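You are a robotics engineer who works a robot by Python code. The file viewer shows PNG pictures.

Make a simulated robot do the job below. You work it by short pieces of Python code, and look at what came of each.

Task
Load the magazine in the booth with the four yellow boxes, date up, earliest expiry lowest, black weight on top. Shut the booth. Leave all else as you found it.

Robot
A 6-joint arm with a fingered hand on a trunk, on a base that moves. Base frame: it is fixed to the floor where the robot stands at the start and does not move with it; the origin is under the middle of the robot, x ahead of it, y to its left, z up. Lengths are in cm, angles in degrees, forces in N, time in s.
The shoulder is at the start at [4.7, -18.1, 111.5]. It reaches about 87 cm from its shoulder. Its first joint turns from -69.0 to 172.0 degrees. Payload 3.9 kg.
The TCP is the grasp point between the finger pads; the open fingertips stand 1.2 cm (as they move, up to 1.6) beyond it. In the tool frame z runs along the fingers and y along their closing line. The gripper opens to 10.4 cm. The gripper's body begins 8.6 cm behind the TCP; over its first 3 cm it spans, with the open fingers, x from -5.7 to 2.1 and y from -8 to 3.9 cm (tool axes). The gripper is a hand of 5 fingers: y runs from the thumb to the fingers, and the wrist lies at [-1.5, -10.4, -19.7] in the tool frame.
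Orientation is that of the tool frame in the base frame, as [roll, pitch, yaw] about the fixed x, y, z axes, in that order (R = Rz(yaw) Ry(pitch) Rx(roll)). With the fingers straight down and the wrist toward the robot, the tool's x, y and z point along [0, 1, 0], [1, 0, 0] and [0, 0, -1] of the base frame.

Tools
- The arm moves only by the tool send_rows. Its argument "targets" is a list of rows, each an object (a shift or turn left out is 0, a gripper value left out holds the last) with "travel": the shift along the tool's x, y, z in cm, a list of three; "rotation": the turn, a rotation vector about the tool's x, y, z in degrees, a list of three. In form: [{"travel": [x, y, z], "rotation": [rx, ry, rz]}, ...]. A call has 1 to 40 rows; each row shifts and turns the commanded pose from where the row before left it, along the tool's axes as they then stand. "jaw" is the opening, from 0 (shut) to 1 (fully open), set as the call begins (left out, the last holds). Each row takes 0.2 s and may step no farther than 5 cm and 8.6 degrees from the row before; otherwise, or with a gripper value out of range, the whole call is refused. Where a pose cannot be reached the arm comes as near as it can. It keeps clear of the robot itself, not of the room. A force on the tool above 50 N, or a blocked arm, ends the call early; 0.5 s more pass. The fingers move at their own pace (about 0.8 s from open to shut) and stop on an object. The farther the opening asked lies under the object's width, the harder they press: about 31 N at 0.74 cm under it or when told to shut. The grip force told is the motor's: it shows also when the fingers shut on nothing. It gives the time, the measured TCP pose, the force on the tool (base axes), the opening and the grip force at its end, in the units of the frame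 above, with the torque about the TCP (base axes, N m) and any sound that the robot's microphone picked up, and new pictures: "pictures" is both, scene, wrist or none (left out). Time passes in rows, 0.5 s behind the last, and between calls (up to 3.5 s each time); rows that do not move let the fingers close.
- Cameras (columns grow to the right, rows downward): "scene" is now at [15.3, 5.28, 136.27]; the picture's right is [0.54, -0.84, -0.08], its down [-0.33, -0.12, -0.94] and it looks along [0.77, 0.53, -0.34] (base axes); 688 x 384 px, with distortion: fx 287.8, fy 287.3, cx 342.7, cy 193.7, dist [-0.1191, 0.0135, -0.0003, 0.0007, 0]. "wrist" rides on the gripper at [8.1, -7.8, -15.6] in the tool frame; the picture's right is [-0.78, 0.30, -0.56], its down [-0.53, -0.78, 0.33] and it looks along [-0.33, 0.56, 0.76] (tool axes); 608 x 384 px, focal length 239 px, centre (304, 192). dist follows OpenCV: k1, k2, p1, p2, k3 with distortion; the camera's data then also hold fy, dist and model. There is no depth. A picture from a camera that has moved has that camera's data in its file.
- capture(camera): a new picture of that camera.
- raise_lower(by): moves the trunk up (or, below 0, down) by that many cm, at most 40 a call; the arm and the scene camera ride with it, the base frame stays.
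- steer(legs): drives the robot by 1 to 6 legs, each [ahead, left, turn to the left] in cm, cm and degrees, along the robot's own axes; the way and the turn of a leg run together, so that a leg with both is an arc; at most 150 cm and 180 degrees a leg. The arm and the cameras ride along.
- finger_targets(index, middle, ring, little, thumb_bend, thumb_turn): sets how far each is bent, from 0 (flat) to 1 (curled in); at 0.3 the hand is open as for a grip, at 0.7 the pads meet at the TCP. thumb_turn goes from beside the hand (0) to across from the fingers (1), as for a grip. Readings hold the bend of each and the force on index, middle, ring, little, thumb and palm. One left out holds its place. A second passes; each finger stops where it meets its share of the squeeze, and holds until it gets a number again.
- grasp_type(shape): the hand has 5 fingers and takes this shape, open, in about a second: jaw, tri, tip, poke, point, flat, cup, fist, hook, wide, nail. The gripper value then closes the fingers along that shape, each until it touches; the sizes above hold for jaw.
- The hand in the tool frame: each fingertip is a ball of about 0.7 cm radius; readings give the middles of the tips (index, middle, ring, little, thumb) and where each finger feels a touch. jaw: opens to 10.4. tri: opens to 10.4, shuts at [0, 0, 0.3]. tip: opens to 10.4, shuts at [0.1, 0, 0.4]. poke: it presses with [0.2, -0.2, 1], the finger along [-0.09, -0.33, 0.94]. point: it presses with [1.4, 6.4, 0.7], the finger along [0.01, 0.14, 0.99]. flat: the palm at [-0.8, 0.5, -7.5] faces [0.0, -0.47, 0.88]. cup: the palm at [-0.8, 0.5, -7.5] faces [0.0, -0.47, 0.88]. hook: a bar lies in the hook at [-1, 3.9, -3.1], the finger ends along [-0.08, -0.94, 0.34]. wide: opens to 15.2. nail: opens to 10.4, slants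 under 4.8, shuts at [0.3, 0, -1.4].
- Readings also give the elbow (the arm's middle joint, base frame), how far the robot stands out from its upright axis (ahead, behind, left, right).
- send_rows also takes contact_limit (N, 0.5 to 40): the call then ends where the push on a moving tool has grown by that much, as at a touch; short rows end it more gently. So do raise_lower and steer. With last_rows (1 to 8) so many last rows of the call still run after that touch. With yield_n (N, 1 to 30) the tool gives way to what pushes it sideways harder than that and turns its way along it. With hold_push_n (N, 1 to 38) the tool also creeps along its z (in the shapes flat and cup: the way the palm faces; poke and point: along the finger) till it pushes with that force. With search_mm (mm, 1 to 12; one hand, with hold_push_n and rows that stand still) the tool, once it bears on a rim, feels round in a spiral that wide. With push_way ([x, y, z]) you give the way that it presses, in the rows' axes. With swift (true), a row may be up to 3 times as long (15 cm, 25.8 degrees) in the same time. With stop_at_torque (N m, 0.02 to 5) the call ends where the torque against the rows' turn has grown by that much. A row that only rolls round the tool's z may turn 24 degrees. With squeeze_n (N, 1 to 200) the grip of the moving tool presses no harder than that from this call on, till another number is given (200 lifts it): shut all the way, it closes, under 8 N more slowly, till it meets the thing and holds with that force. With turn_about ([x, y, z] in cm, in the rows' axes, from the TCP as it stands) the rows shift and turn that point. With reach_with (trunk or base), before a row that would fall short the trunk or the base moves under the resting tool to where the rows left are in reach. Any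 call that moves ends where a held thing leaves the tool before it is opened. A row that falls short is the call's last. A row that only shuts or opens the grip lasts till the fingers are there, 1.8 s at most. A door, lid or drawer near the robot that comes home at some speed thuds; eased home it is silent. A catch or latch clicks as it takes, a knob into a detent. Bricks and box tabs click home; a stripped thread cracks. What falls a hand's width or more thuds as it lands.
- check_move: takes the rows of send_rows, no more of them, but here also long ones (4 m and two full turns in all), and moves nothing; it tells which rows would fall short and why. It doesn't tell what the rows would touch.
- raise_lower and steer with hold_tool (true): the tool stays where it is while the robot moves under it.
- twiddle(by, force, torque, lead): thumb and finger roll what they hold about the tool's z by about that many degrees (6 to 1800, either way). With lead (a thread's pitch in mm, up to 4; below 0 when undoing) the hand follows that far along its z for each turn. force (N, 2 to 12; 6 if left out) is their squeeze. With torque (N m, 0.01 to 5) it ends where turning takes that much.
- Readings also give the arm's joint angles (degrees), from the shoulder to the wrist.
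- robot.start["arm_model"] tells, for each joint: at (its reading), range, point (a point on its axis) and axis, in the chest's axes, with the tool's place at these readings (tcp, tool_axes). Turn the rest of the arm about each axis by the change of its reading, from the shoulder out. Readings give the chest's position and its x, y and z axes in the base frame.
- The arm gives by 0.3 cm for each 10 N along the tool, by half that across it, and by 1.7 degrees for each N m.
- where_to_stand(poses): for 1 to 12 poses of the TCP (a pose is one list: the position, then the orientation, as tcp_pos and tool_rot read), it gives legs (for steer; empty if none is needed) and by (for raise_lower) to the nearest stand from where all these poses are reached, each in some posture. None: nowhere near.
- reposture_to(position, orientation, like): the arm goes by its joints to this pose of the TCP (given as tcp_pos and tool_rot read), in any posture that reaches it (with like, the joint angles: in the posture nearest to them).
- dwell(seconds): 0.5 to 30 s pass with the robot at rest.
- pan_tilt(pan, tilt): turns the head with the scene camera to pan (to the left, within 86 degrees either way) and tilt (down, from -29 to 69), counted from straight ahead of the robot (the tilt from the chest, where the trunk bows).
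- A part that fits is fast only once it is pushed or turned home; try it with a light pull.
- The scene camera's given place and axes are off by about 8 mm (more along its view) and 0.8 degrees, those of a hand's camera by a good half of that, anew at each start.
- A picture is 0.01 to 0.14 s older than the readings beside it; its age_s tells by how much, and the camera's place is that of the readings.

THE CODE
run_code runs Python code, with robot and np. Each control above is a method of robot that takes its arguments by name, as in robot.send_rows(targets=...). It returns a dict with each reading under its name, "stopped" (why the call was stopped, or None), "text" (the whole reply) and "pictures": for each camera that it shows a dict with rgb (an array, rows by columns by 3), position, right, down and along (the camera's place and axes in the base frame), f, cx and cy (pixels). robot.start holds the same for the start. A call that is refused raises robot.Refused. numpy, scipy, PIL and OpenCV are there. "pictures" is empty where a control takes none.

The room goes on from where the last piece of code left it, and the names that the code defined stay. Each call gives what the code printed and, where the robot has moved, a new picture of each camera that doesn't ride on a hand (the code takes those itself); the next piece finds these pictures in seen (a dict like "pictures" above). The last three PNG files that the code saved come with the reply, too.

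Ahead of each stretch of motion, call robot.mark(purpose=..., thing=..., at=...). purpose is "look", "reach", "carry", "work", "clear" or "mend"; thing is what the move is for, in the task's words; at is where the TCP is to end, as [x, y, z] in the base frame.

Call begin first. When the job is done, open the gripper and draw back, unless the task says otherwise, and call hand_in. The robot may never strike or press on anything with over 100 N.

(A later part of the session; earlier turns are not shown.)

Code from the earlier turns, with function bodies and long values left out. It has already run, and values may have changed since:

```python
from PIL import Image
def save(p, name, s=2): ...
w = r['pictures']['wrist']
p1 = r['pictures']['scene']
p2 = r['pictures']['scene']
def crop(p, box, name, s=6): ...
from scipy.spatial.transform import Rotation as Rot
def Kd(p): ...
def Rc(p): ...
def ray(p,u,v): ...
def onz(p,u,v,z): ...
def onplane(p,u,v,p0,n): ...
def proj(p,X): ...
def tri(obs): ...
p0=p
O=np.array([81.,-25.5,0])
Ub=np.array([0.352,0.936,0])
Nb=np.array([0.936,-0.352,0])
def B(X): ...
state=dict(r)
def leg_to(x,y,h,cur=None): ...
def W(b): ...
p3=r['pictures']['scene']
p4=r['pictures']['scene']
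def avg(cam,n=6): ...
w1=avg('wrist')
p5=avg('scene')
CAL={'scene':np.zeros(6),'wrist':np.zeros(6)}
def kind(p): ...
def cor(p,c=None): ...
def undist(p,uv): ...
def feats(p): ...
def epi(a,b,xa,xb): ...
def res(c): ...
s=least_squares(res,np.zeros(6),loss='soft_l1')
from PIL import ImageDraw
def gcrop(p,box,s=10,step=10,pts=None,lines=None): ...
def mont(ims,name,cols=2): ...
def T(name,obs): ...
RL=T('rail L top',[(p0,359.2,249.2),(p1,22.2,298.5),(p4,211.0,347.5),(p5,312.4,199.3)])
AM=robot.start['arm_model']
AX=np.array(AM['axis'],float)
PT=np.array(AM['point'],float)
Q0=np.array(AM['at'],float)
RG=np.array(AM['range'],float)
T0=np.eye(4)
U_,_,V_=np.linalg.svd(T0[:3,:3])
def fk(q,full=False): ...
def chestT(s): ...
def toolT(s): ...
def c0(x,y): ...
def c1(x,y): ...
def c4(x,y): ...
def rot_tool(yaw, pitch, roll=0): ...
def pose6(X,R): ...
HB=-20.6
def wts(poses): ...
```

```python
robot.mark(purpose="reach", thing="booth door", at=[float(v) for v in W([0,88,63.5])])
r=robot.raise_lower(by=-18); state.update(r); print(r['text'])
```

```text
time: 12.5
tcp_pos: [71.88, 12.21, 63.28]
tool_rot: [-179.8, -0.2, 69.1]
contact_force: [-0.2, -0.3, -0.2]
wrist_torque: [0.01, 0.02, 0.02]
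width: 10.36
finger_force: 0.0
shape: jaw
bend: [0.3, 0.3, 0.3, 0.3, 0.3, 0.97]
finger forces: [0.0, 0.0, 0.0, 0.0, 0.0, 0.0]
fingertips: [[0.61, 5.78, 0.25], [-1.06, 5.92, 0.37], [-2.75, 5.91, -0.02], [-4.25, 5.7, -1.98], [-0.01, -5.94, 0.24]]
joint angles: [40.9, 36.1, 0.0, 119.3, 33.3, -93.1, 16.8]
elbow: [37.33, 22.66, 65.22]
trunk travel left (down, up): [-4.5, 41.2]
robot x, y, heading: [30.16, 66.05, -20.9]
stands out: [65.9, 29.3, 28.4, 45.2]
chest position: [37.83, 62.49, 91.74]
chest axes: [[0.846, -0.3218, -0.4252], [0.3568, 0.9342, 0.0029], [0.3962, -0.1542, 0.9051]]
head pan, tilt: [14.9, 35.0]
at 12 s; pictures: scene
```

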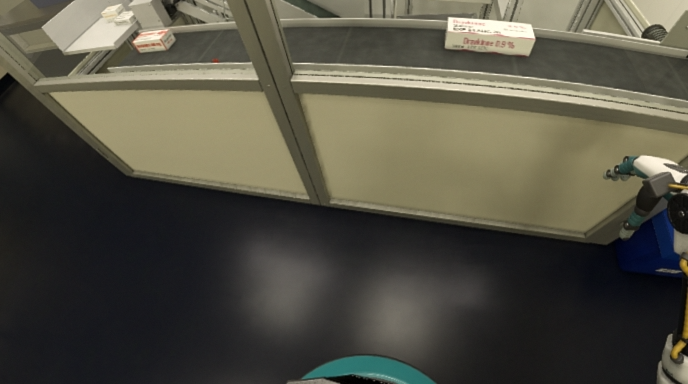

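```python
p6=seen['scene']
IDX=[0,1,3,4,5,6]
AXn=AX/np.maximum(np.linalg.norm(AX,axis=1),1e-9)[:,None]
def rodr(a,t):
    K=np.array([[0,-a[2],a[1]],[a[2],0,-a[0]],[-a[1],a[0],0]]); return np.eye(3)+np.sin(t)*K+(1-np.cos(t))*K@K
def fkj(q):
    R=np.eye(3);t=np.zeros(3);P=[];A=[]
    for i in range(7):
        P.append(R@PT[i]+t);A.append(R@AXn[i])
        if i==2: continue
        Ri=rodr(AXn[i],np.radians(q[i]-Q0[i])); t=t+R@(PT[i]-Ri@PT[i]); R=R@Ri
    M=np.eye(4);M[:3,:3]=R@T0[:3,:3];M[:3,3]=R@T0[:3,3]+t
    return M,np.array(P),np.array(A)
def logR(R):
    v=np.array([R[2,1]-R[1,2],R[0,2]-R[2,0],R[1,0]-R[0,1]])/2; s=np.linalg.norm(v); c=(np.trace(R)-1)/2
    if s<1e-6: return v if c>0 else Rot.from_matrix(R).as_rotvec()
    return v/s*np.arctan2(s,c)
def ik(Mc,q0,it=60):
    q=np.array(q0,float)
    for k in range(it):
        M,P,A=fkj(q)
        e=np.r_[Mc[:3,3]-M[:3,3],20*logR(Mc[:3,:3]@M[:3,:3].T)]
        if np.linalg.norm(e)<0.02: break
        J=np.array([np.r_[np.cross(A[i],M[:3,3]-P[i]),20*A[i]] for i in IDX]).T
        dq=np.linalg.solve(J.T@J+1.0*np.eye(6),J.T@e); dq=np.degrees(dq); dq*=min(1,20/max(abs(dq).max(),1e-9))
        q[IDX]+=dq; q=np.clip(q,RG[:,0],RG[:,1])
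    return q,np.linalg.norm(e)
def chest_model(x,y,h,low):   # low: cm below the start height
    pit=np.radians(max(0,8.23+0.943*low))
    M=np.eye(4); Rz=Rot.from_euler('z',h,degrees=True).as_matrix()
    M[:3,:3]=Rz@Rot.from_euler('y',pit).as_matrix()
    M[:3,3]=np.array([x,y,0])+Rz@np.array([-3.12+27.1*np.sin(pit),-0.6,111.87-low+25.5*(np.cos(pit)-np.cos(np.radians(8.23)))])
    return M
print(chest_model(30.16,66.05,-20.9,18),chestT(state))
def mk(X,R): M=np.eye(4);M[:3,:3]=R;M[:3,3]=X;return M
HG=np.array([-1.2,-3.6])
def doorpt(th,rho,dep,z):  # point of the door: rho from hinge, dep = depth coordinate when shut
    t=np.radians(th); a=dep-HG[0]
    return W([HG[0]+a*np.cos(t)-rho*np.sin(t),HG[1]+a*np.sin(t)+rho*np.cos(t),z])
def door_clear(th,d,l):
    t=np.radians(th); u=np.array([-np.sin(t),np.cos(t)]); v=np.array([d,l])-HG
    s=np.clip(v@u,0,107); return np.linalg.norm(v-s*u)
def margin(q): return min(np.min((q-RG[:,0])[IDX]),np.min((RG[:,1]-q)[IDX]))
out=[]
for d in range(-85,-44,10):
  for l in range(105,146,10):
    for dh in (-20,0,20,40,60):
        b=W([d,l,0]); C=chest_model(b[0],b[1],HB+dh,18); Ci=np.linalg.inv(C)
        q=np.array([30,20,0,70,0,60,0.]); best=-1; qs=[]
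        for th in range(0,50,5):
            if door_clear(th,d,l)<35: break
            q,e=ik(Ci@mk(doorpt(th,92,0.3,63.5),rot_tool(HB+th,83)),q)
            if e>0.1 or margin(q)<3: break
            best=th; qs.append(q.copy())
        if best>=15: out.append((best,d,l,dh,qs[0].round(),qs[-1].round()))
for o in sorted(out,key=lambda a:-a[0])[:25]: print(o)
```

```text
[[ 0.85  0.36  0.4  37.81]
 [-0.32  0.93 -0.15 62.49]
 [-0.43  0.    0.9  91.7 ]
 [ 0.    0.    0.    1.  ]] [[ 0.85  0.36  0.4  37.83]
 [-0.32  0.93 -0.15 62.49]
 [-0.43  0.    0.91 91.74]
 [ 0.    0.    0.    1.  ]]
(40, -85, 115, 0, array([71.,  3.,  0., 21., -1., 53.,  4.]), array([-41.,  64.,   0.,  78.,  31., 111.,  22.]))
(35, -75, 125, -20, array([ 67.,  -7.,   0.,  28., -20.,  52.,  16.]), array([-2., 53.,  0., 70.,  6., 98., 51.]))
(35, -65, 125, -20, array([ 43.,  -4.,   0.,  66., -28.,  41.,  28.]), array([-21.,  59.,   0.,  69.,  15., 111.,  40.]))
(30, -85, 115, 20, array([44., 28.,  0., 59., 35., 39., -9.]), array([-61.,  67.,   0.,  97.,  55., 112.,  -6.]))
(30, -75, 125, 0, array([46., 16.,  0., 61.,  4., 39., 12.]), array([-44.,  67.,   0.,  85.,  42., 106.,  14.]))
(30, -75, 135, 0, array([56., 24.,  0., 36., -0., 53., 24.]), array([-13.,  56.,   0.,  47.,  30., 111.,  45.]))
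(30, -65, 135, -20, array([ 51.,   6.,   0.,  51., -22.,  48.,  32.]), array([  3.,  53.,   0.,  55.,   8., 105.,  54.]))
(25, -85, 105, 0, array([67., -6.,  0., 32.,  2., 47., -7.]), array([ -8.,  25.,   0., 111.,   2.,  46.,  22.]))
(25, -85, 105, 20, array([ 45.,  18.,   0.,  67.,  37.,  34., -24.]), array([-44.,  59.,   0., 119.,  55.,  82., -22.]))
(25, -85, 125, 20, array([53., 34.,  0., 33., 21., 52., 13.]), array([-49.,  69.,   0.,  85.,  66., 107.,   7.]))
(25, -75, 115, -20, array([ 58., -17.,   0.,  41., -23.,  45.,  10.]), array([  1.,  25.,   0., 101., -17.,  59.,  47.]))
(25, -75, 115, 0, array([42.,  4.,  0., 70.,  2., 32.,  3.]), array([-37.,  58.,   0., 112.,  37.,  77.,  -2.]))
(25, -75, 115, 20, array([ 18.,  37.,   0.,  92.,  66.,  41., -33.]), array([-62.,  61.,   0., 107.,  51., 107., -14.]))
(25, -65, 125, 0, array([24., 21.,  0., 89., 21., 32.,  1.]), array([-57.,  70.,   0.,  96.,  45., 108.,  -1.]))
(25, -65, 135, 0, array([28., 32.,  0., 74., 21., 42., 13.]), array([-38.,  62.,   0.,  71.,  44., 109.,  24.]))
(25, -55, 135, -20, array([ 33.,  13.,   0.,  76., -17.,  42.,  35.]), array([-20.,  60.,   0.,  74.,  22., 101.,  36.]))
(20, -85, 125, 40, array([22., 54.,  0., 38., 62., 60.,  7.]), array([-53.,  59.,   0.,  77.,  82., 111.,   9.]))
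(20, -75, 105, 0, array([42., -8.,  0., 72., -3., 31., -5.]), array([-13.,  15.,   0., 116.,  -4.,  44.,  19.]))
(20, -75, 105, 20, array([ 23.,  22.,   0.,  97.,  60.,  33., -45.]), array([-41.,  43.,   0., 124.,  46.,  71., -24.]))
(20, -75, 105, 40, array([ -9.,  60.,   0., 102.,  99.,  76., -46.]), array([-60.,  45.,   0., 119.,  56., 100., -28.]))
(20, -75, 135, 20, array([24., 48.,  0., 54., 46., 54., 10.]), array([-43.,  62.,   0.,  71.,  66., 106.,  18.]))
(20, -65, 145, 0, array([43., 37.,  0., 42.,  9., 58., 31.]), array([ -6.,  56.,   0.,  46.,  34., 101.,  44.]))
(20, -55, 135, 0, array([ 3., 45.,  0., 95., 48., 48., -5.]), array([-52.,  65.,   0.,  84.,  49., 112.,  10.]))
(20, -55, 145, -20, array([ 44.,  21.,   0.,  55., -14.,  54.,  40.]), array([ 9., 51.,  0., 55., 10., 95., 52.]))
(20, -45, 135, -20, array([15., 22.,  0., 94., -3., 41., 29.]), array([-39.,  66.,   0.,  86.,  32., 102.,  19.]))
at 12 s; pictures: none, as the robot has not moved
```

```python
print(B(p6['position']), np.linalg.inv(chestT(state))@np.r_[p6['position'],1])
def Bv(P): P=np.atleast_2d(P); return np.c_[(P-O)@Nb,(P-O)@Ub,P[:,2]]
def body(C,q,base=None):
    M,P,A=fkj(q); Pw=(C[:3,:3]@P.T).T+C[:3,3]; S=[]
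    def seg(a,b,r,n,nm):
        for t in np.linspace(0,1,n): S.append((nm,a+(b-a)*t,r))
    seg(Pw[1],Pw[1],8.5,1,'shoulder'); seg(Pw[1],Pw[3],6.5,6,'upper'); seg(Pw[3],Pw[4],6,3,'elbow'); seg(Pw[4],Pw[5],4.5,5,'fore')
    a5=C[:3,:3]@A[5]; seg(Pw[5]-a5*0,Pw[5]+a5*8,5.5,2,'wrist')
    S.append(('head',(C@np.array([8,0,27,1]))[:3],13)); S.append(('chest',(C@np.array([0,0,-5,1]))[:3],17))
    if base is not None: S.append(('base',np.array([base[0],base[1],20]),29.5))
    return S
def door_gap(th,S):
    t=np.radians(th); u=np.array([-np.sin(t),np.cos(t)]); n=np.array([np.cos(t),np.sin(t)]); best=(99,'')
    for nm,c,r in S:
        v=B(c)[:2]-HG; a=v@u; b=v@n
        g=np.hypot(a-np.clip(a,0,107),b-np.clip(b,0.3,5))-r
        if g<best[0]: best=(g,nm)
    return best
out=[]
for d in range(-85,-59,5):
  for l in range(115,141,5):
    for dh in (-20,-10,0,10):
        b=W([d,l,0]); C=chest_model(b[0],b[1],HB+dh,18); Ci=np.linalg.inv(C)
        q=np.array([30,20,0,70,0,60,0.]); best=-1; qs=[]; gm=(99,'')
        for th in range(0,50,5):
            q,e=ik(Ci@mk(doorpt(th,92,0.3,63.5),rot_tool(HB+min(th,25),83)),q)
            g=door_gap(th,body(C,q,b))
            if e>0.1 or margin(q)<4 or g[0]<5 or q[3]<30: break
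            best=th; qs.append(q.copy()); gm=min(gm,g)
        if best>=25: out.append((best,d,l,dh,round(gm[0],1),gm[1],qs[0].round(),qs[-1].round()))
for o in sorted(out,key=lambda a:(-a[0],-a[4]))[:25]: print(o)
```

```text
[-51.57  69.46 106.99] [11.44  2.45 22.21  1.  ]
(40, -70, 125, -20, np.float64(5.9), 'upper', array([ 52.,  -6.,   0.,  51., -25.,  44.,  23.]), array([-20.,  59.,   0.,  63.,  23., 111.,  41.]))
(35, -70, 130, -20, np.float64(10.1), 'upper', array([ 57.,  -1.,   0.,  43., -23.,  48.,  26.]), array([-10.,  57.,   0.,  65.,  18., 101.,  44.]))
(35, -75, 130, -10, np.float64(9.7), 'upper', array([ 61.,   8.,   0.,  37., -12.,  50.,  21.]), array([-21.,  60.,   0.,  65.,  31., 105.,  36.]))
(35, -75, 125, -10, np.float64(7.7), 'upper', array([ 56.,   4.,   0.,  47., -12.,  44.,  18.]), array([-36.,  65.,   0.,  81.,  36., 103.,  22.]))
(35, -80, 125, 0, np.float64(7.2), 'upper', array([59., 13.,  0., 39., -1., 47., 14.]), array([-43.,  65.,   0.,  78.,  45., 108.,  18.]))
(35, -65, 130, -20, np.float64(7.2), 'upper', array([ 46.,   1.,   0.,  60., -25.,  44.,  30.]), array([-17.,  59.,   0.,  63.,  22., 109.,  42.]))
(30, -65, 135, -20, np.float64(11.8), 'upper', array([ 51.,   6.,   0.,  51., -22.,  48.,  32.]), array([ -4.,  55.,   0.,  62.,  15., 100.,  47.]))
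(30, -70, 135, -10, np.float64(11.6), 'upper', array([ 53.,  15.,   0.,  47., -10.,  49.,  27.]), array([-15.,  58.,   0.,  61.,  28., 103.,  40.]))
(30, -75, 135, 0, np.float64(11.2), 'upper', array([56., 24.,  0., 36., -0., 53., 24.]), array([-22.,  59.,   0.,  57.,  38., 107.,  37.]))
(30, -85, 120, 10, np.float64(10.3), 'upper', array([60., 19.,  0., 35.,  9., 47.,  8.]), array([-54.,  74.,   0.,  96.,  59., 106.,  -2.]))
(30, -80, 130, 10, np.float64(10.1), 'upper', array([53., 29.,  0., 38., 12., 50., 17.]), array([-40.,  61.,   0.,  70.,  52., 109.,  22.]))
(30, -80, 120, 0, np.float64(10.0), 'shoulder', array([55.,  9.,  0., 48.,  0., 42.,  9.]), array([-46.,  71.,   0., 100.,  48.,  96.,   1.]))
(30, -85, 115, 10, np.float64(9.9), 'upper', array([57., 15.,  0., 45., 12., 42.,  1.]), array([-56.,  75.,   0., 105.,  57., 103., -11.]))
(30, -70, 130, -10, np.float64(9.9), 'upper', array([ 48.,  11.,   0.,  57., -10.,  42.,  23.]), array([-31.,  64.,   0.,  79.,  34., 100.,  25.]))
(30, -75, 130, 0, np.float64(9.7), 'upper', array([49., 20.,  0., 51.,  3., 44., 18.]), array([-38.,  64.,   0.,  76.,  45., 106.,  21.]))
(30, -60, 135, -20, np.float64(8.7), 'upper', array([ 41.,   9.,   0.,  65., -21.,  45.,  35.]), array([-12.,  57.,   0.,  61.,  20., 107.,  45.]))
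(30, -65, 135, -10, np.float64(8.5), 'upper', array([41., 18.,  0., 63., -5., 43., 27.]), array([-22.,  59.,   0.,  60.,  31., 110.,  38.]))
(30, -80, 125, 10, np.float64(8.2), 'upper', array([47., 26.,  0., 53., 17., 42.,  8.]), array([-52.,  67.,   0.,  85.,  55., 110.,   8.]))
(30, -65, 140, -20, np.float64(8.2), 'elbow', array([ 58.,  11.,   0.,  38., -21.,  55.,  34.]), array([ 18.,  51.,   0.,  36.,   3., 111.,  60.]))
(30, -70, 125, -10, np.float64(7.4), 'upper', array([ 44.,   5.,   0.,  64., -12.,  38.,  20.]), array([-41.,  68.,   0.,  92.,  37.,  99.,  13.]))
(30, -75, 120, -10, np.float64(7.3), 'head', array([ 52.,  -1.,   0.,  53., -13.,  40.,  14.]), array([-34.,  62.,   0., 101.,  33.,  85.,  11.]))
(30, -75, 125, 0, np.float64(7.3), 'upper', array([46., 16.,  0., 61.,  4., 39., 12.]), array([-49.,  69.,   0.,  89.,  47., 106.,   7.]))
(30, -80, 115, 0, np.float64(6.8), 'base', array([53.,  4.,  0., 54.,  0., 38.,  4.]), array([-45.,  67.,   0., 108.,  44.,  89.,  -4.]))
(30, -60, 130, -20, np.float64(6.6), 'upper', array([ 37.,   4.,   0.,  72., -24.,  41.,  33.]), array([-28.,  62.,   0.,  78.,  25., 103.,  30.]))
(30, -80, 120, 10, np.float64(6.3), 'upper', array([44., 22.,  0., 62., 21., 37.,  0.]), array([-59.,  70.,   0.,  96.,  54., 110.,  -4.]))
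at 12 s; pictures: none, as the robot has not moved
```

```python
from scipy.spatial.transform import Slerp
def upd(r):
    state.update({k:v for k,v in r.items() if k not in('text','pictures')}); return r
def brief(r):
    print('t',r.get('time'),'stop',r.get('stopped'),'| tcp',B(r['tcp_pos']),'rot',r['tool_rot'],'F',r['contact_force'],'Tq',r['wrist_torque'],'w',r['width'],'ff',r['finger_force'],r['finger forces'],'q',r['joint angles'],'trunk',r['trunk travel left (down, up)'])
    for k in r:
        if 'sound' in k or 'touch' in k or 'mean' in k: print('   ',k,r[k])
def path(wps,start=None,v=4.5,wv=7.5,blend=0.0,ease=True):
    """poses along a polyline of 4x4 poses; corners rounded by blend (cm)"""
    Ms=[toolT(state) if start is None else start]+list(wps)
    cost=[max(np.linalg.norm(b[:3,3]-a[:3,3])/v,np.degrees(np.linalg.norm(logR(a[:3,:3].T@b[:3,:3])))/wv,1e-3) for a,b in zip(Ms,Ms[1:])]
    S=np.r_[0,np.cumsum(cost)]; sl=Slerp(S,Rot.from_matrix([m[:3,:3] for m in Ms])); P=np.array([m[:3,3] for m in Ms])
    pos=lambda s: np.array([np.interp(s,S,P[:,k]) for k in range(3)])
    L=S[-1]
    if ease and L>2:
        n=int(np.ceil(L+1)); wts_=np.ones(n); wts_[0]=wts_[-1]=0.5
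    else:
        n=max(1,int(np.ceil(L))); wts_=np.ones(n)
    ss=np.minimum(np.cumsum(wts_)/wts_.sum()*L,L); out=[]
    for s in ss:
        h=min(blend/v,s,L-s)
        X=np.mean([pos(a) for a in np.linspace(s-h,s+h,9)],0) if h>0 else pos(s)
        out.append(mk(X,sl(s).as_matrix()))
    return Ms[0],out
def to_rows(M0,Ms):
    rows=[];a=M0
    for b in Ms:
        rows.append({'travel':[float(x) for x in a[:3,:3].T@(b[:3,3]-a[:3,3])],'rotation':[float(x) for x in np.degrees(logR(a[:3,:3].T@b[:3,:3]))]}); a=b
    return rows
def sim(Ms,C=None,q=None):
    C=chestT(state) if C is None else C; Ci=np.linalg.inv(C); q=np.array(state['joint angles'] if q is None else q,float); qs=[];es=[]
    for M in Ms:
        q,e=ik(Ci@M,q); qs.append(q.copy()); es.append(e)
    return np.array(qs),np.array(es)
def go(wps,v=4.5,wv=7.5,blend=0,start=None,still=0,check=True,ease=True,**kw):
    M0,Ms=path(wps,start,v,wv,blend,ease); rows=to_rows(M0,Ms)+[{'travel':[0,0,0],'rotation':[0,0,0]}]*still
    assert len(rows)<=40,len(rows)
    if check:
        c=robot.check_move(targets=rows)
        state['chk']=c
        if 'short' in c['text'] and not CHK_OK(c): print(c['text']); raise RuntimeError('would fall short')
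    r=upd(robot.send_rows(targets=rows,**kw)); state['cmd']=Ms[-1]; brief(r); return r
def drive(d,l,dh,**kw):
    b=W([d,l,0]); r=upd(robot.steer(legs=[leg_to(b[0],b[1],HB+dh)],**kw)); brief(r)
    x=r['robot x, y, heading']; print('base',B([x[0],x[1],0])[:2],x[2]-HB,r['stands out']); return r
robot.mark(purpose="reach", thing="booth door", at=[float(v) for v in doorpt(0,92,0.3,63.5)])
r=drive(-72,127,-15)
Mpre=mk(doorpt(0,92,-7,63.5),rot_tool(HB,83))
M0,Ms=path([Mpre]); qs,es=sim(Ms); print(qs.round(),es.round(2))
c=robot.check_move(targets=to_rows(M0,Ms)); print(c)
```

```text
t 15.9 stop None | tcp [-24.89  77.39  63.07] rot [-179.7, -0.2, 54.3] F [-0.3, -1.0, -0.5] Tq [0.04, 0.01, 0.0] w 10.36 ff 0.1 [0.1, 0.0, 0.0, 0.0, 0.0, 0.0] q [40.6, 36.3, 0.0, 119.1, 33.5, -92.7, 16.8] trunk [-4.6, 41.1]
base [-71.9  126.48] -15.0 [65.9, 29.2, 29.1, 45.4]
[[  38.   37.    0.  120.   33.  -87.   17.]
 [  35.   36.    0.  121.   30.  -79.   17.]
 [  32.   33.    0.  122.   27.  -70.   17.]
 [  30.   31.    0.  121.   24.  -62.   15.]
 [  28.   27.    0.  120.   21.  -52.   12.]
 [  27.   23.    0.  118.   20.  -43.    9.]
 [  27.   20.    0.  116.   21.  -34.    4.]
 [  27.   16.    0.  113.   25.  -25.   -4.]
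 [  27.   14.    0.  110.   35.  -16.  -16.]
 [  28.   15.    0.  107.   60.  -10.  -41.]
 [  32.   25.    0.   95.  155.  -14. -125.]
 [  36.   21.    0.   83.  164.  -27. -140.]
 [  38.   19.    0.   78.  164.  -33. -144.]] [0.   0.   0.   0.   0.   0.   0.   0.01 0.   0.01 0.02 0.91 1.65]
{'stopped': None, 'text': "would fall short: row 11, 12, 13 (row 11: the arm can't take that pose from this posture; short by 0.7 cm and 3.0 degrees; another posture of the arm reaches the last pose; with reach_with the robot looks for a place from which the rows are in reach)\nfingertips at the last pose, as now bent (base frame): [[106.7, 60.1, 69.5], [106.2, 58.4, 69.6], [105.2, 57.0, 69.6], [102.9, 56.2, 69.6], [105.1, 60.0, 57.9]]", 'would fall short': "row 11, 12, 13 (row 11: the arm can't take that pose from this posture; short by 0.7 cm and 3.0 degrees; another posture of the arm reaches the last pose; with reach_with the robot looks for a place from which the rows are in reach)", 'fingertips at the last pose, as now bent (base frame)': [[106.7, 60.1, 69.5], [106.2, 58.4, 69.6], [105.2, 57.0, 69.6], [102.9, 56.2, 69.6], [105.1, 60.0, 57.9]], 'pictures': {}}
at 16 s; pictures: scene
```

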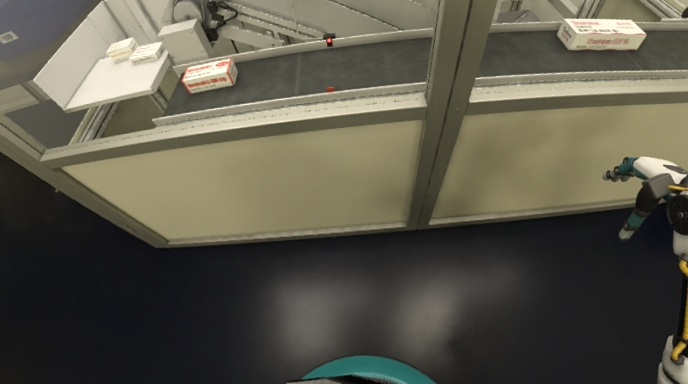

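```python
def CHK_OK(c): return not c.get('would fall short') or str(c.get('would fall short')).lower().startswith('no')
C=chestT(state); Ci=np.linalg.inv(C)
qt,e=ik(Ci@Mpre,[40,3,0,70,-18,40,22]); print(qt,e)
qa=np.array(state['joint angles'])
HANDBOX=np.array([[x,y,z] for x in(-5.8,2.4) for y in(-6.8,7.4) for z in(-12.9,1.1)]+[[8.1,-7.8,-15.6]])
for t in np.linspace(0,1,11):
    M=C@fk(qa+(qt-qa)*t); H=Bv(HANDBOX@M[:3,:3].T+M[:3,3]); print(round(t,1),B(M[:3,3]),H[:,0].max().round(1))
```

```text
[ 38.96   3.84   0.    70.83 -19.29  38.58  26.65] 0.00040180297771469896
0.0 [-24.81  77.72  63.52] -17.0
0.1 [-20.56  76.41  63.22] -12.7
0.2 [-16.98  75.06  63.18] -9.3
0.3 [-14.07  73.94  63.3 ] -6.8
0.4 [-11.75  73.33  63.51] -5.0
0.5 [-9.95 73.44 63.73] -3.8
0.6 [-8.57 74.45 63.92] -3.1
0.7 [-7.55 76.45 64.02] -2.8
0.8 [-6.91 79.49 64.  ] -3.0
0.9 [-6.69 83.51 63.82] -3.7
1.0 [-7.  88.4 63.5] -5.0
at 16 s; pictures: none, as the robot has not moved
```

```python
Mpre=mk(doorpt(0,92,-10,63.5),rot_tool(HB,83))
qt,e=ik(Ci@Mpre,qt); print(qt,e)
def repost(M,like):
    p6_=pose6(M[:3,3],M[:3,:3])
    r=upd(robot.reposture_to(position=p6_[:3],orientation=p6_[3:],like=[float(a) for a in like])); brief(r); return r
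r=repost(Mpre,qt)
r=upd(robot.pan_tilt(pan=-12,tilt=10))
p7=avg('scene',3); w2=avg('wrist',3)
def railviz(p,th=0):
    L=[]
    for dep,z in [(-0.8,65.3),(-0.8,61.8),(1.9,65.3)]:
        L.append(proj(cor(p),[doorpt(th,rho,dep,z) for rho in np.linspace(70,102.6,12)]))
    return L
def tips(s=None):
    s=s or state; M=toolT(s); return np.array(s['fingertips'])@M[:3,:3].T+M[:3,3]
gcrop(w2,(0,0,608,384),2,0,pts=proj(cor(w2),tips()),lines=railviz(w2)).save('c0.png')
gcrop(p7,(240,110,460,290),6,20,pts=proj(cor(p7),tips()),lines=railviz(p7)).save('c1.png')
```

```text
[ 33.59   5.23   0.    77.62 -18.4   37.2   27.37] 0.0012816198180009895
Traceback (most recent call last):
  File "code19", line 7, in <module>
    r=repost(Mpre,qt)
  File "code19", line 6, in repost
    r=upd(robot.reposture_to(position=p6_[:3],orientation=p6_[3:],like=[float(a) for a in like])); brief(r); return r
          ~~~~~~~~~~~~~~~~~~^^^^^^^^^^^^^^^^^^^^^^^^^^^^^^^^^^^^^^^^^^^^^^^^^^^^^^^^^^^^^^^^^^^^
Refused: it found no way there; nothing moved
at 16 s; pictures: scene
```

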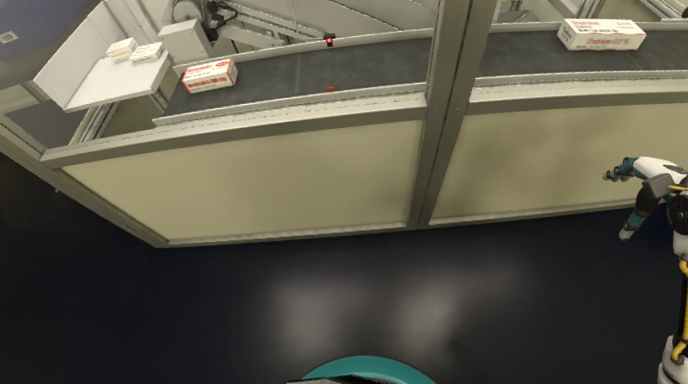

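```python
def jpath(qs,C=None,v=4.5,wv=7.5,Mend=None):
    """poses along joint-space polyline from the present joints"""
    C=chestT(state) if C is None else C
    Q=[np.array(state['joint angles'],float)]+[np.array(q,float) for q in qs]
    dense=[]
    for a,b in zip(Q,Q[1:]):
        for t in np.linspace(0,1,40)[(1 if dense else 0):]: dense.append(C@fk(a+(b-a)*t))
    M0=toolT(state); dp=M0[:3,3]-dense[0][:3,3]; dR=logR(M0[:3,:3]@dense[0][:3,:3].T); n=len(dense)
    for i,M in enumerate(dense):
        f=1-i/(n-1); M[:3,3]+=dp*f; M[:3,:3]=Rot.from_rotvec(dR*f).as_matrix()@M[:3,:3]
    return dense[1:]
for q in (qt,):
    wp=jpath([q]); M0,Ms=path(wp); c=robot.check_move(targets=to_rows(M0,Ms)); print(len(Ms),c['text'])
print(wts([pose6(Mpre[:3,3],Mpre[:3,:3])]))
```

```text
14 would fall short: row 14 (row 14: the arm would meet the robot's body; short by 1.8 cm and 3.0 degrees; the last pose is in reach with the trunk moved by 5.0 cm; with reach_with the robot looks for a place from which the rows are in reach)
fingertips at the last pose, as now bent (base frame): [[103.9, 61.1, 69.4], [103.4, 59.5, 69.5], [102.4, 58.0, 69.6], [100.1, 57.3, 69.6], [102.2, 61.1, 57.8]]
legs: [[0.0, -7.5, 0.0]]
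by: 0.0
at 16 s; pictures: scene
```

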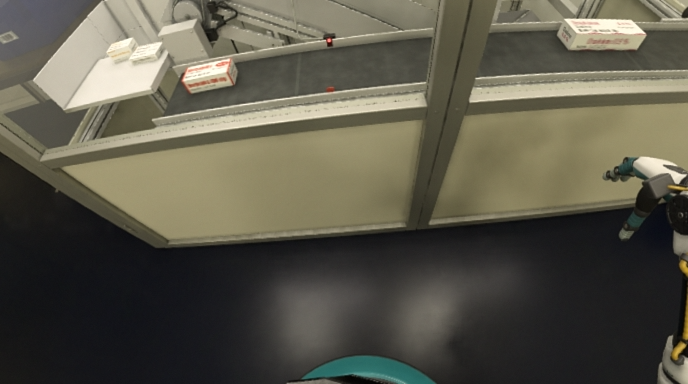

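```python
b=np.r_[state['robot x, y, heading'][:2],0]
for rho in (89,87,85):
    Mpre=mk(doorpt(0,rho,-9,63.5),rot_tool(HB,83)); qt,e=ik(Ci@Mpre,qt)
    pull=[mk(doorpt(th,rho,0.3,63.5),rot_tool(HB+min(th,25),83)) for th in range(0,37,3)]
    M0,Ms=path(jpath([qt])+pull); rows=to_rows(M0,Ms); c=robot.check_move(targets=rows[:40]); print(rho,qt,len(Ms),c['would fall short'])
    qs,es=sim(pull,q=qt)
    print([ (th,round(door_gap(th,body(C,q,b))[0],1),door_gap(th,body(C,q,b))[1]) for th,q in zip(range(0,37,3),qs)][-4:], qs[0],qs[-1],es.max())
```

```text
Traceback (most recent call last):
  File "code21", line 6, in <module>
    M0,Ms=path(jpath([qt])+pull); rows=to_rows(M0,Ms); c=robot.check_move(targets=rows[:40]); print(rho,qt,len(Ms),c['would fall short'])
                                                                                                                   ~^^^^^^^^^^^^^^^^^^^^
KeyError: 'would fall short'
at 16 s; pictures: scene
```

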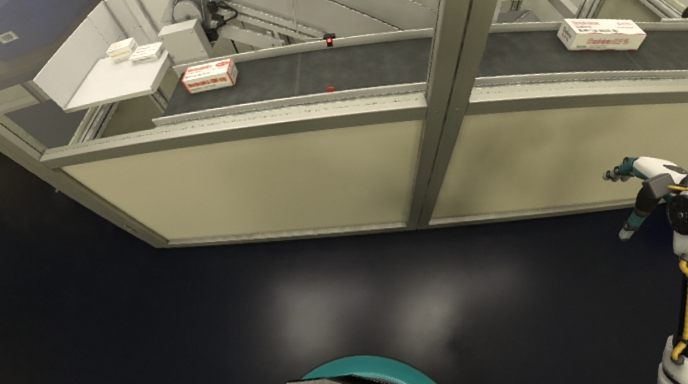

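```python
for rho in (89,87):
    Mpre=mk(doorpt(0,rho,-9,63.5),rot_tool(HB,83)); qt,e=ik(Ci@Mpre,qt)
    pull=[mk(doorpt(th,rho,0.3,63.5),rot_tool(HB+min(th,25),83)) for th in range(0,37,3)]
    M0,Ms=path(jpath([qt])+pull); rows=to_rows(M0,Ms); c=robot.check_move(targets=rows[:40]); print(rho,qt,len(Ms),c['text'][:200])
    qs,es=sim(pull,q=qt)
    print([ (th,round(door_gap(th,body(C,q,b))[0],1),door_gap(th,body(C,q,b))[1]) for th,q in zip(range(0,37,3),qs)][-4:], qs[0],qs[-1],es.max())
```

```text
89 [ 37.26   8.33   0.    72.16 -16.31  39.3   28.38] 28 every row is in reach
fingertips at the last pose, as now bent (base frame): [[57.4, 58.6, 69.4], [57.6, 56.9, 69.5], [57.4, 55.2, 69.6], [55.6, 53.5, 69.6], [55.9, 57.8, 57.8]]
[(27, np.float64(11.7), 'base'), (30, np.float64(11.3), 'shoulder'), (33, np.float64(9.0), 'upper'), (36, np.float64(6.8), 'upper')] [ 56.5    4.03   0.    44.47 -17.86  47.33  24.06] [-16.41  59.07   0.    64.79  24.98 103.43  39.72] 0.01781436641309454
87 [ 38.69  10.55   0.    69.51 -14.99  40.75  29.29] 28 every row is in reach
fingertips at the last pose, as now bent (base frame): [[57.9, 56.7, 69.4], [58.1, 55.0, 69.5], [57.8, 53.3, 69.5], [56.0, 51.6, 69.6], [56.4, 55.9, 57.8]]
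[(27, np.float64(11.7), 'base'), (30, np.float64(11.2), 'upper'), (33, np.float64(8.7), 'upper'), (36, np.float64(6.1), 'upper')] [ 58.83   5.87   0.    40.03 -17.47  49.79  25.1 ] [ -8.41  56.99   0.    58.39  21.22 103.45  45.3 ] 0.016537661413860087
at 16 s; pictures: scene
```

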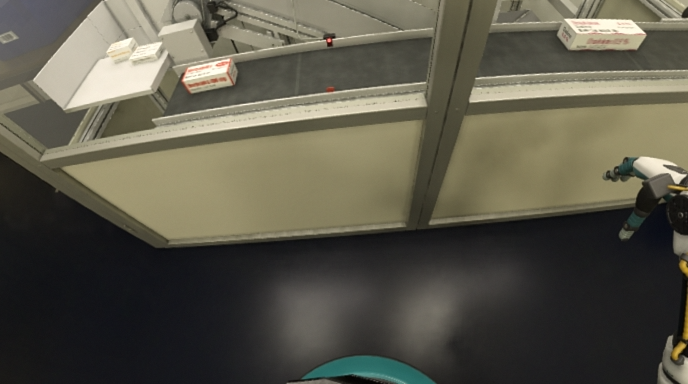

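```python
RHO=88.5
Mpre=mk(doorpt(0,RHO,-9,63.5),rot_tool(HB,83)); qt,e=ik(Ci@Mpre,qt)
r=go(jpath([qt]),jaw=0.6)
r=upd(robot.pan_tilt(pan=-12,tilt=10))
p7=avg('scene',3); w2=avg('wrist',3)
def railviz(p,th=0):
    L=[]
    for dep,z in [(-0.8,65.3),(-0.8,61.8),(1.9,65.3)]:
        L.append(proj(cor(p),[doorpt(th,rho,dep,z) for rho in np.linspace(70,102.6,12)]))
    return L
def tips(s=None):
    s=s or state; M=toolT(s); return np.array(s['fingertips'])@M[:3,:3].T+M[:3,3]
print(state['fingertips'])
gcrop(w2,(0,0,608,384),2,0,pts=proj(cor(w2),tips()),lines=railviz(w2)).save('c0.png')
gcrop(p7,(240,110,460,290),6,20,pts=proj(cor(p7),tips()),lines=railviz(p7)).save('c1.png')
```

```text
t 19.9 stop None | tcp [-9.03 84.94 63.83] rot [96.8, 0.1, 69.4] F [0.1, 0.2, 0.1] Tq [-0.04, 0.01, -0.01] w 6.2 ff 0.1 [0.1, 0.0, 0.0, 0.0, 0.0, 0.0] q [37.5, 8.7, 0.0, 73.1, -16.7, 38.5, 29.2] trunk [-4.6, 41.1]
[[0.64, 3.84, 0.43], [-1.12, 3.78, 0.3], [-2.67, 3.86, 0.02], [-4.24, 4.09, -1.23], [-0.1, -3.9, 0.31]]
at 21 s; pictures: scene, c0.png, c1.png
```

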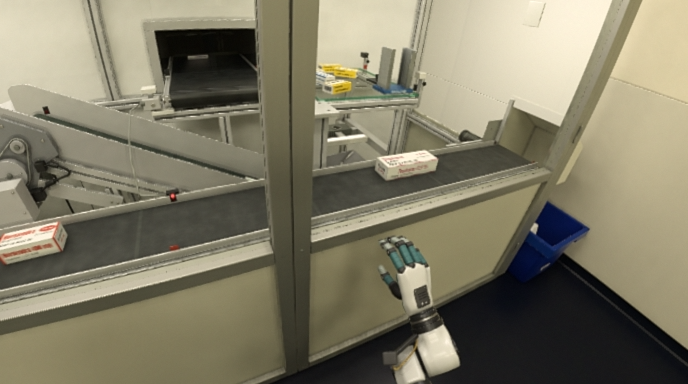

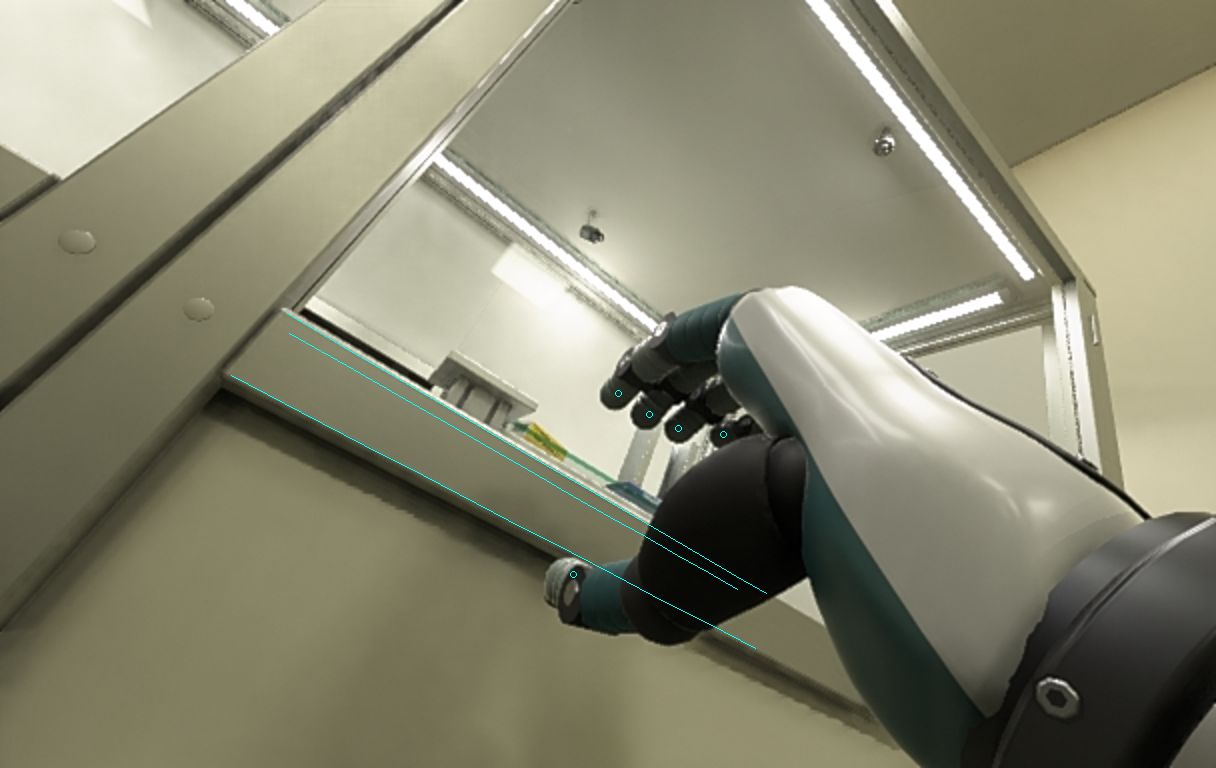

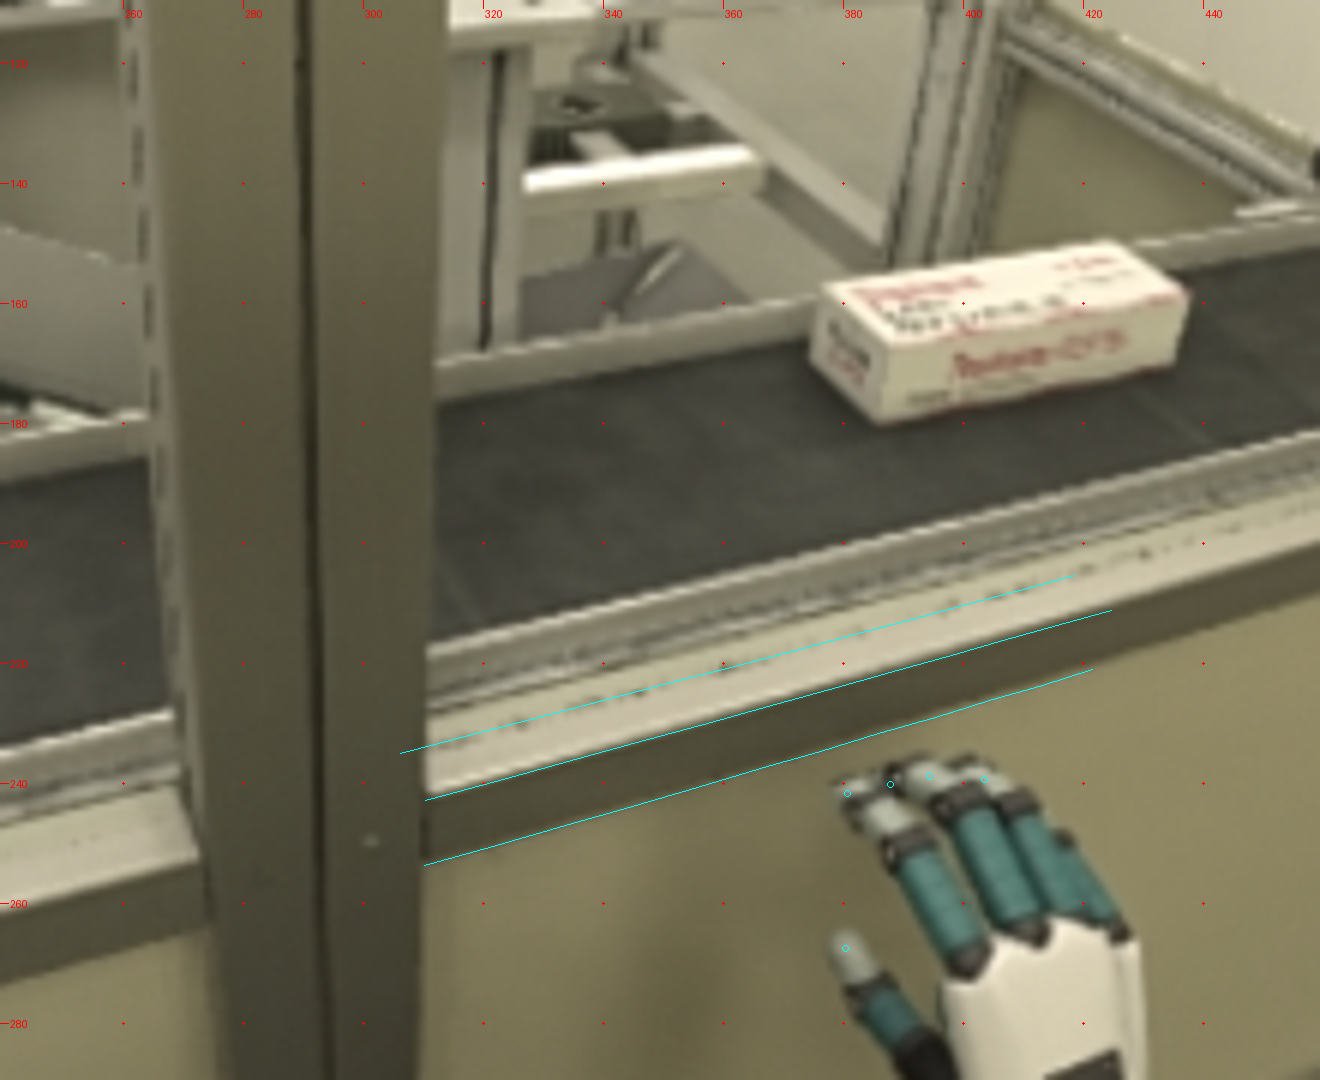

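```python
Rg=rot_tool(HB,87)
r=go([mk(doorpt(0,RHO,-2.5,63.5),Rg)],v=3.5)
r=go([mk(doorpt(0,RHO,0.9,63.5),Rg)],v=0.4,contact_limit=3,ease=False)
print(r['text'])
w3=avg('wrist',2); save(w3,'c0.png')
```

```text
t 22.2 stop None | tcp [-2.44 84.8  63.55] rot [93.1, -0.2, 69.7] F [0.5, 0.1, -0.6] Tq [0.02, 0.0, 0.01] w 6.2 ff 0.0 [0.1, 0.0, 0.1, 0.1, 0.0, 0.0] q [52.4, 5.0, 0.0, 49.4, -15.4, 50.3, 23.7] trunk [-4.6, 41.1]
t 24.4 stop stopped in row 8: the force on the tool changed by as much as was asked; the commanded pose now lies on the row's line, as far along as the tool got | tcp [-0.06 84.99 63.27] rot [93.1, -0.2, 69.5] F [0.5, 0.4, -0.1] Tq [0.0, 0.01, 0.01] w 6.2 ff 0.1 [0.1, 0.0, 0.0, 0.0, 0.1, 0.0] q [58.2, 4.0, 0.0, 39.8, -15.4, 53.9, 21.9] trunk [-4.6, 41.1]
time: 24.4
tcp_pos: [110.86, 54.07, 63.27]
tool_rot: [93.1, -0.2, 69.5]
contact_force: [0.5, 0.4, -0.1]
wrist_torque: [0.0, 0.01, 0.01]
width: 6.2
finger_force: 0.1
shape: jaw
bend: [0.46, 0.46, 0.46, 0.46, 0.46, 1.0]
finger forces: [0.1, 0.0, 0.0, 0.0, 0.1, 0.0]
fingertips: [[0.64, 3.84, 0.43], [-1.12, 3.78, 0.3], [-2.67, 3.86, 0.02], [-4.24, 4.09, -1.23], [-0.1, -3.9, 0.31]]
joint angles: [58.2, 4.0, 0.0, 39.8, -15.4, 53.9, 21.9]
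elbow: [72.65, 82.67, 64.29]
joints allow a turn about the tool's z of: [50.0, -190.0]
trunk travel left (down, up): [-4.6, 41.1]
robot x, y, heading: [58.22, 118.19, -35.6]
stands out: [82.3, 29.2, 29.1, 32.9]
chest position: [65.12, 113.03, 91.67]
chest axes: [[0.7351, -0.527, -0.4265], [0.5835, 0.8121, 0.0022], [0.3452, -0.2505, 0.9045]]
head pan, tilt: [-12.1, 9.9]
stopped in row 8: the force on the tool changed by as much as was asked; the commanded pose now lies on the row's line, as far along as the tool got
at 24 s; pictures: scene, c0.png
```

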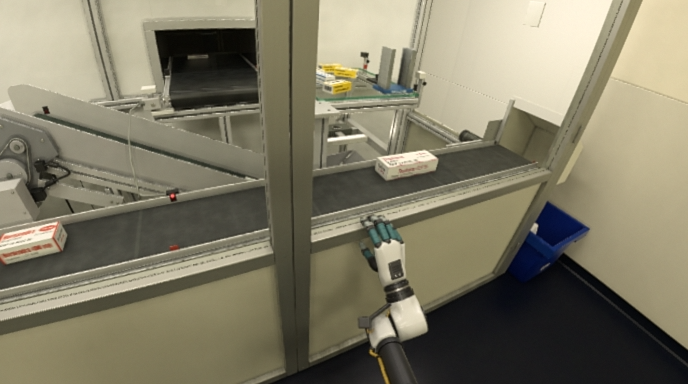

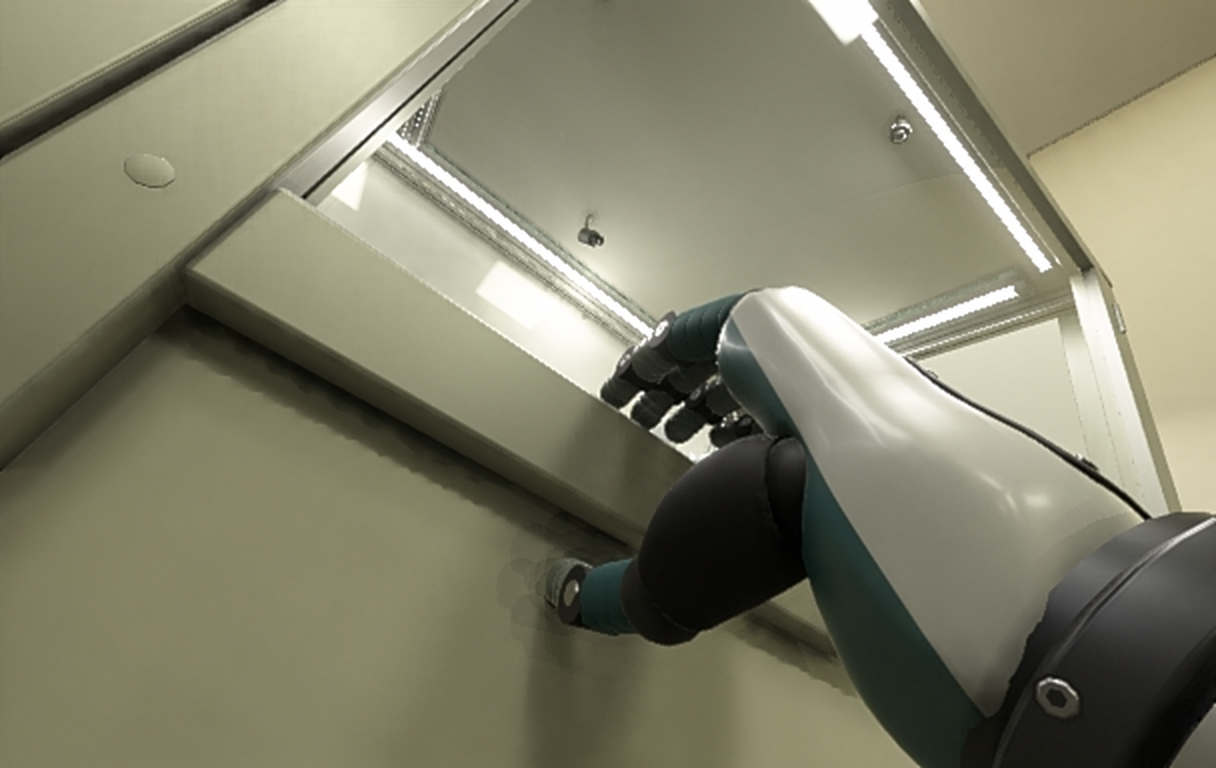

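```python
Z=[{'travel':[0,0,0],'rotation':[0,0,0]}]
robot.mark(purpose="work", thing="booth door", at=[float(v) for v in doorpt(33,RHO,0,63.5)])
r=upd(robot.send_rows(targets=Z*2,jaw=0)); brief(r); print(r['fingertips'])
Mg=toolT(state)
def swing(M,dth):
    Hc=W([HG[0],HG[1],0]); R=Rot.from_euler('z',dth,degrees=True).as_matrix()
    return mk(Hc+R@(M[:3,3]-Hc),R@M[:3,:3])
if r['width']>2.5:
    r=go([swing(Mg,2)],v=0.5,ease=False,contact_limit=25); print(r['fingertips'])
w3=avg('wrist',2); save(w3,'c0.png')
```

```text
t 27.2 stop None | tcp [-0.09 84.98 63.25] rot [93.1, 0.0, 69.4] F [-1.6, 0.3, 0.3] Tq [-0.09, 0.05, -0.05] w 3.51 ff 30.4 [13.9, 6.9, 3.3, 1.1, 28.2, 0.1] q [58.0, 3.9, 0.0, 40.2, -15.3, 53.7, 21.5] trunk [-4.6, 41.1]
    mean force [-0.6, 0.21, 0.79]
    touch [[0.61, 2.72, 0.48], [-1.08, 2.68, 0.34], [-2.68, 2.55, -0.01], [-4.17, 2.61, -0.74], [0.04, -1.38, 0.15]]
[[0.67, 3.12, 0.34], [-1.1, 3.08, 0.34], [-2.73, 3.13, -0.04], [-4.27, 2.55, -1.22], [0.03, -1.72, 0.27]]
t 29.1 stop None | tcp [-3.45 84.93 63.35] rot [92.9, 0.0, 71.1] F [-1.6, -3.1, -1.2] Tq [-0.04, 0.05, -0.01] w 3.33 ff 30.8 [13.5, 6.8, 3.2, 0.0, 29.7, 0.1] q [51.0, 5.8, 0.0, 50.9, -16.9, 51.1, 26.2] trunk [-4.6, 41.1]
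    touch [[0.64, 2.61, 0.44], [-1.29, 2.64, 0.43], [-2.67, 2.62, 0.02], None, [0.06, -1.38, 0.36]]
[[0.59, 3.02, 0.38], [-1.19, 3.05, 0.26], [-2.66, 2.91, 0.03], [-4.34, 2.67, -1.18], [0.0, -1.82, 0.28]]
at 29 s; pictures: scene, c0.png
```

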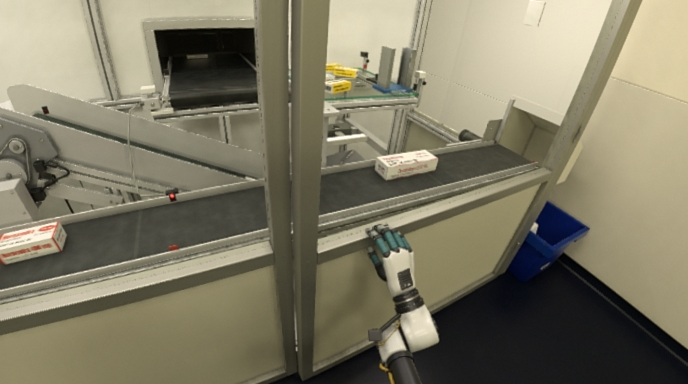

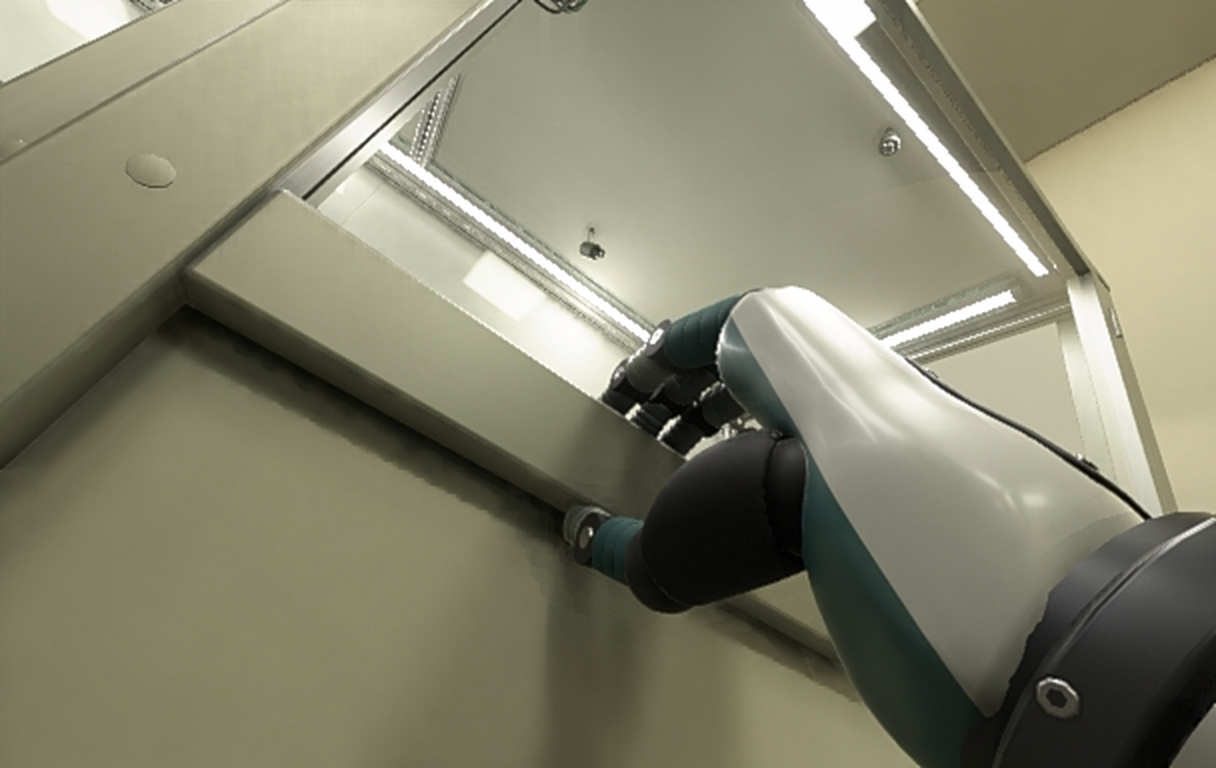

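```python
def smooth(n):
    t=np.linspace(0,1,n+1); v=np.minimum(1,np.minimum(t,1-t)/0.22); v=(v[1:]+v[:-1])/2; return np.cumsum(v)/v.sum()
Ms=[]
for f in smooth(28):
    th=2+33*f; M=swing(Mg,th)
    lag=max(0,th-22)*0.6
    M[:3,:3]=Rot.from_euler('z',-lag,degrees=True).as_matrix()@M[:3,:3]; Ms.append(M)
qs,es=sim(Ms); C=chestT(state); print(qs[-1],es.max(),door_gap(35,body(C,qs[-1],b)))
rows=to_rows(state['cmd'],Ms); c=robot.check_move(targets=rows); print(c['text'][:200])
if CHK_OK(c):
    r=upd(robot.send_rows(targets=rows+Z*2)); state['cmd']=Ms[-1]; brief(r)
    p8=avg('scene',3); save(p8,'s8.png')
```

```text
[ -6.78  54.24   0.    59.91  19.48 105.41  45.74] 0.014026959622229803 (np.float64(6.944831088707005), 'upper')
every row is in reach
fingertips at the last pose, as now bent (base frame): [[58.1, 58.5, 66.3], [58.2, 56.7, 66.4], [58.1, 55.2, 66.4], [57.1, 53.5, 66.1], [57.8, 57.9, 61.5]]
t 35.2 stop None | tcp [-50.95  69.64  63.36] rot [93.0, 0.2, 96.6] F [3.0, -12.1, -1.7] Tq [-0.07, -0.06, 0.09] w 3.3 ff 31.0 [15.0, 6.6, 3.4, 0.1, 29.4, 0.1] q [-9.5, 55.8, 0.0, 63.1, 21.2, 104.3, 43.6] trunk [-4.6, 41.1]
    mean force [3.01, -12.22, -1.01]
    touch [[0.39, 2.66, 0.38], [-1.15, 2.62, 0.37], [-2.84, 2.55, 0.13], None, [-0.14, -1.49, 0.25]]
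at 35 s; pictures: scene, s8.png
```

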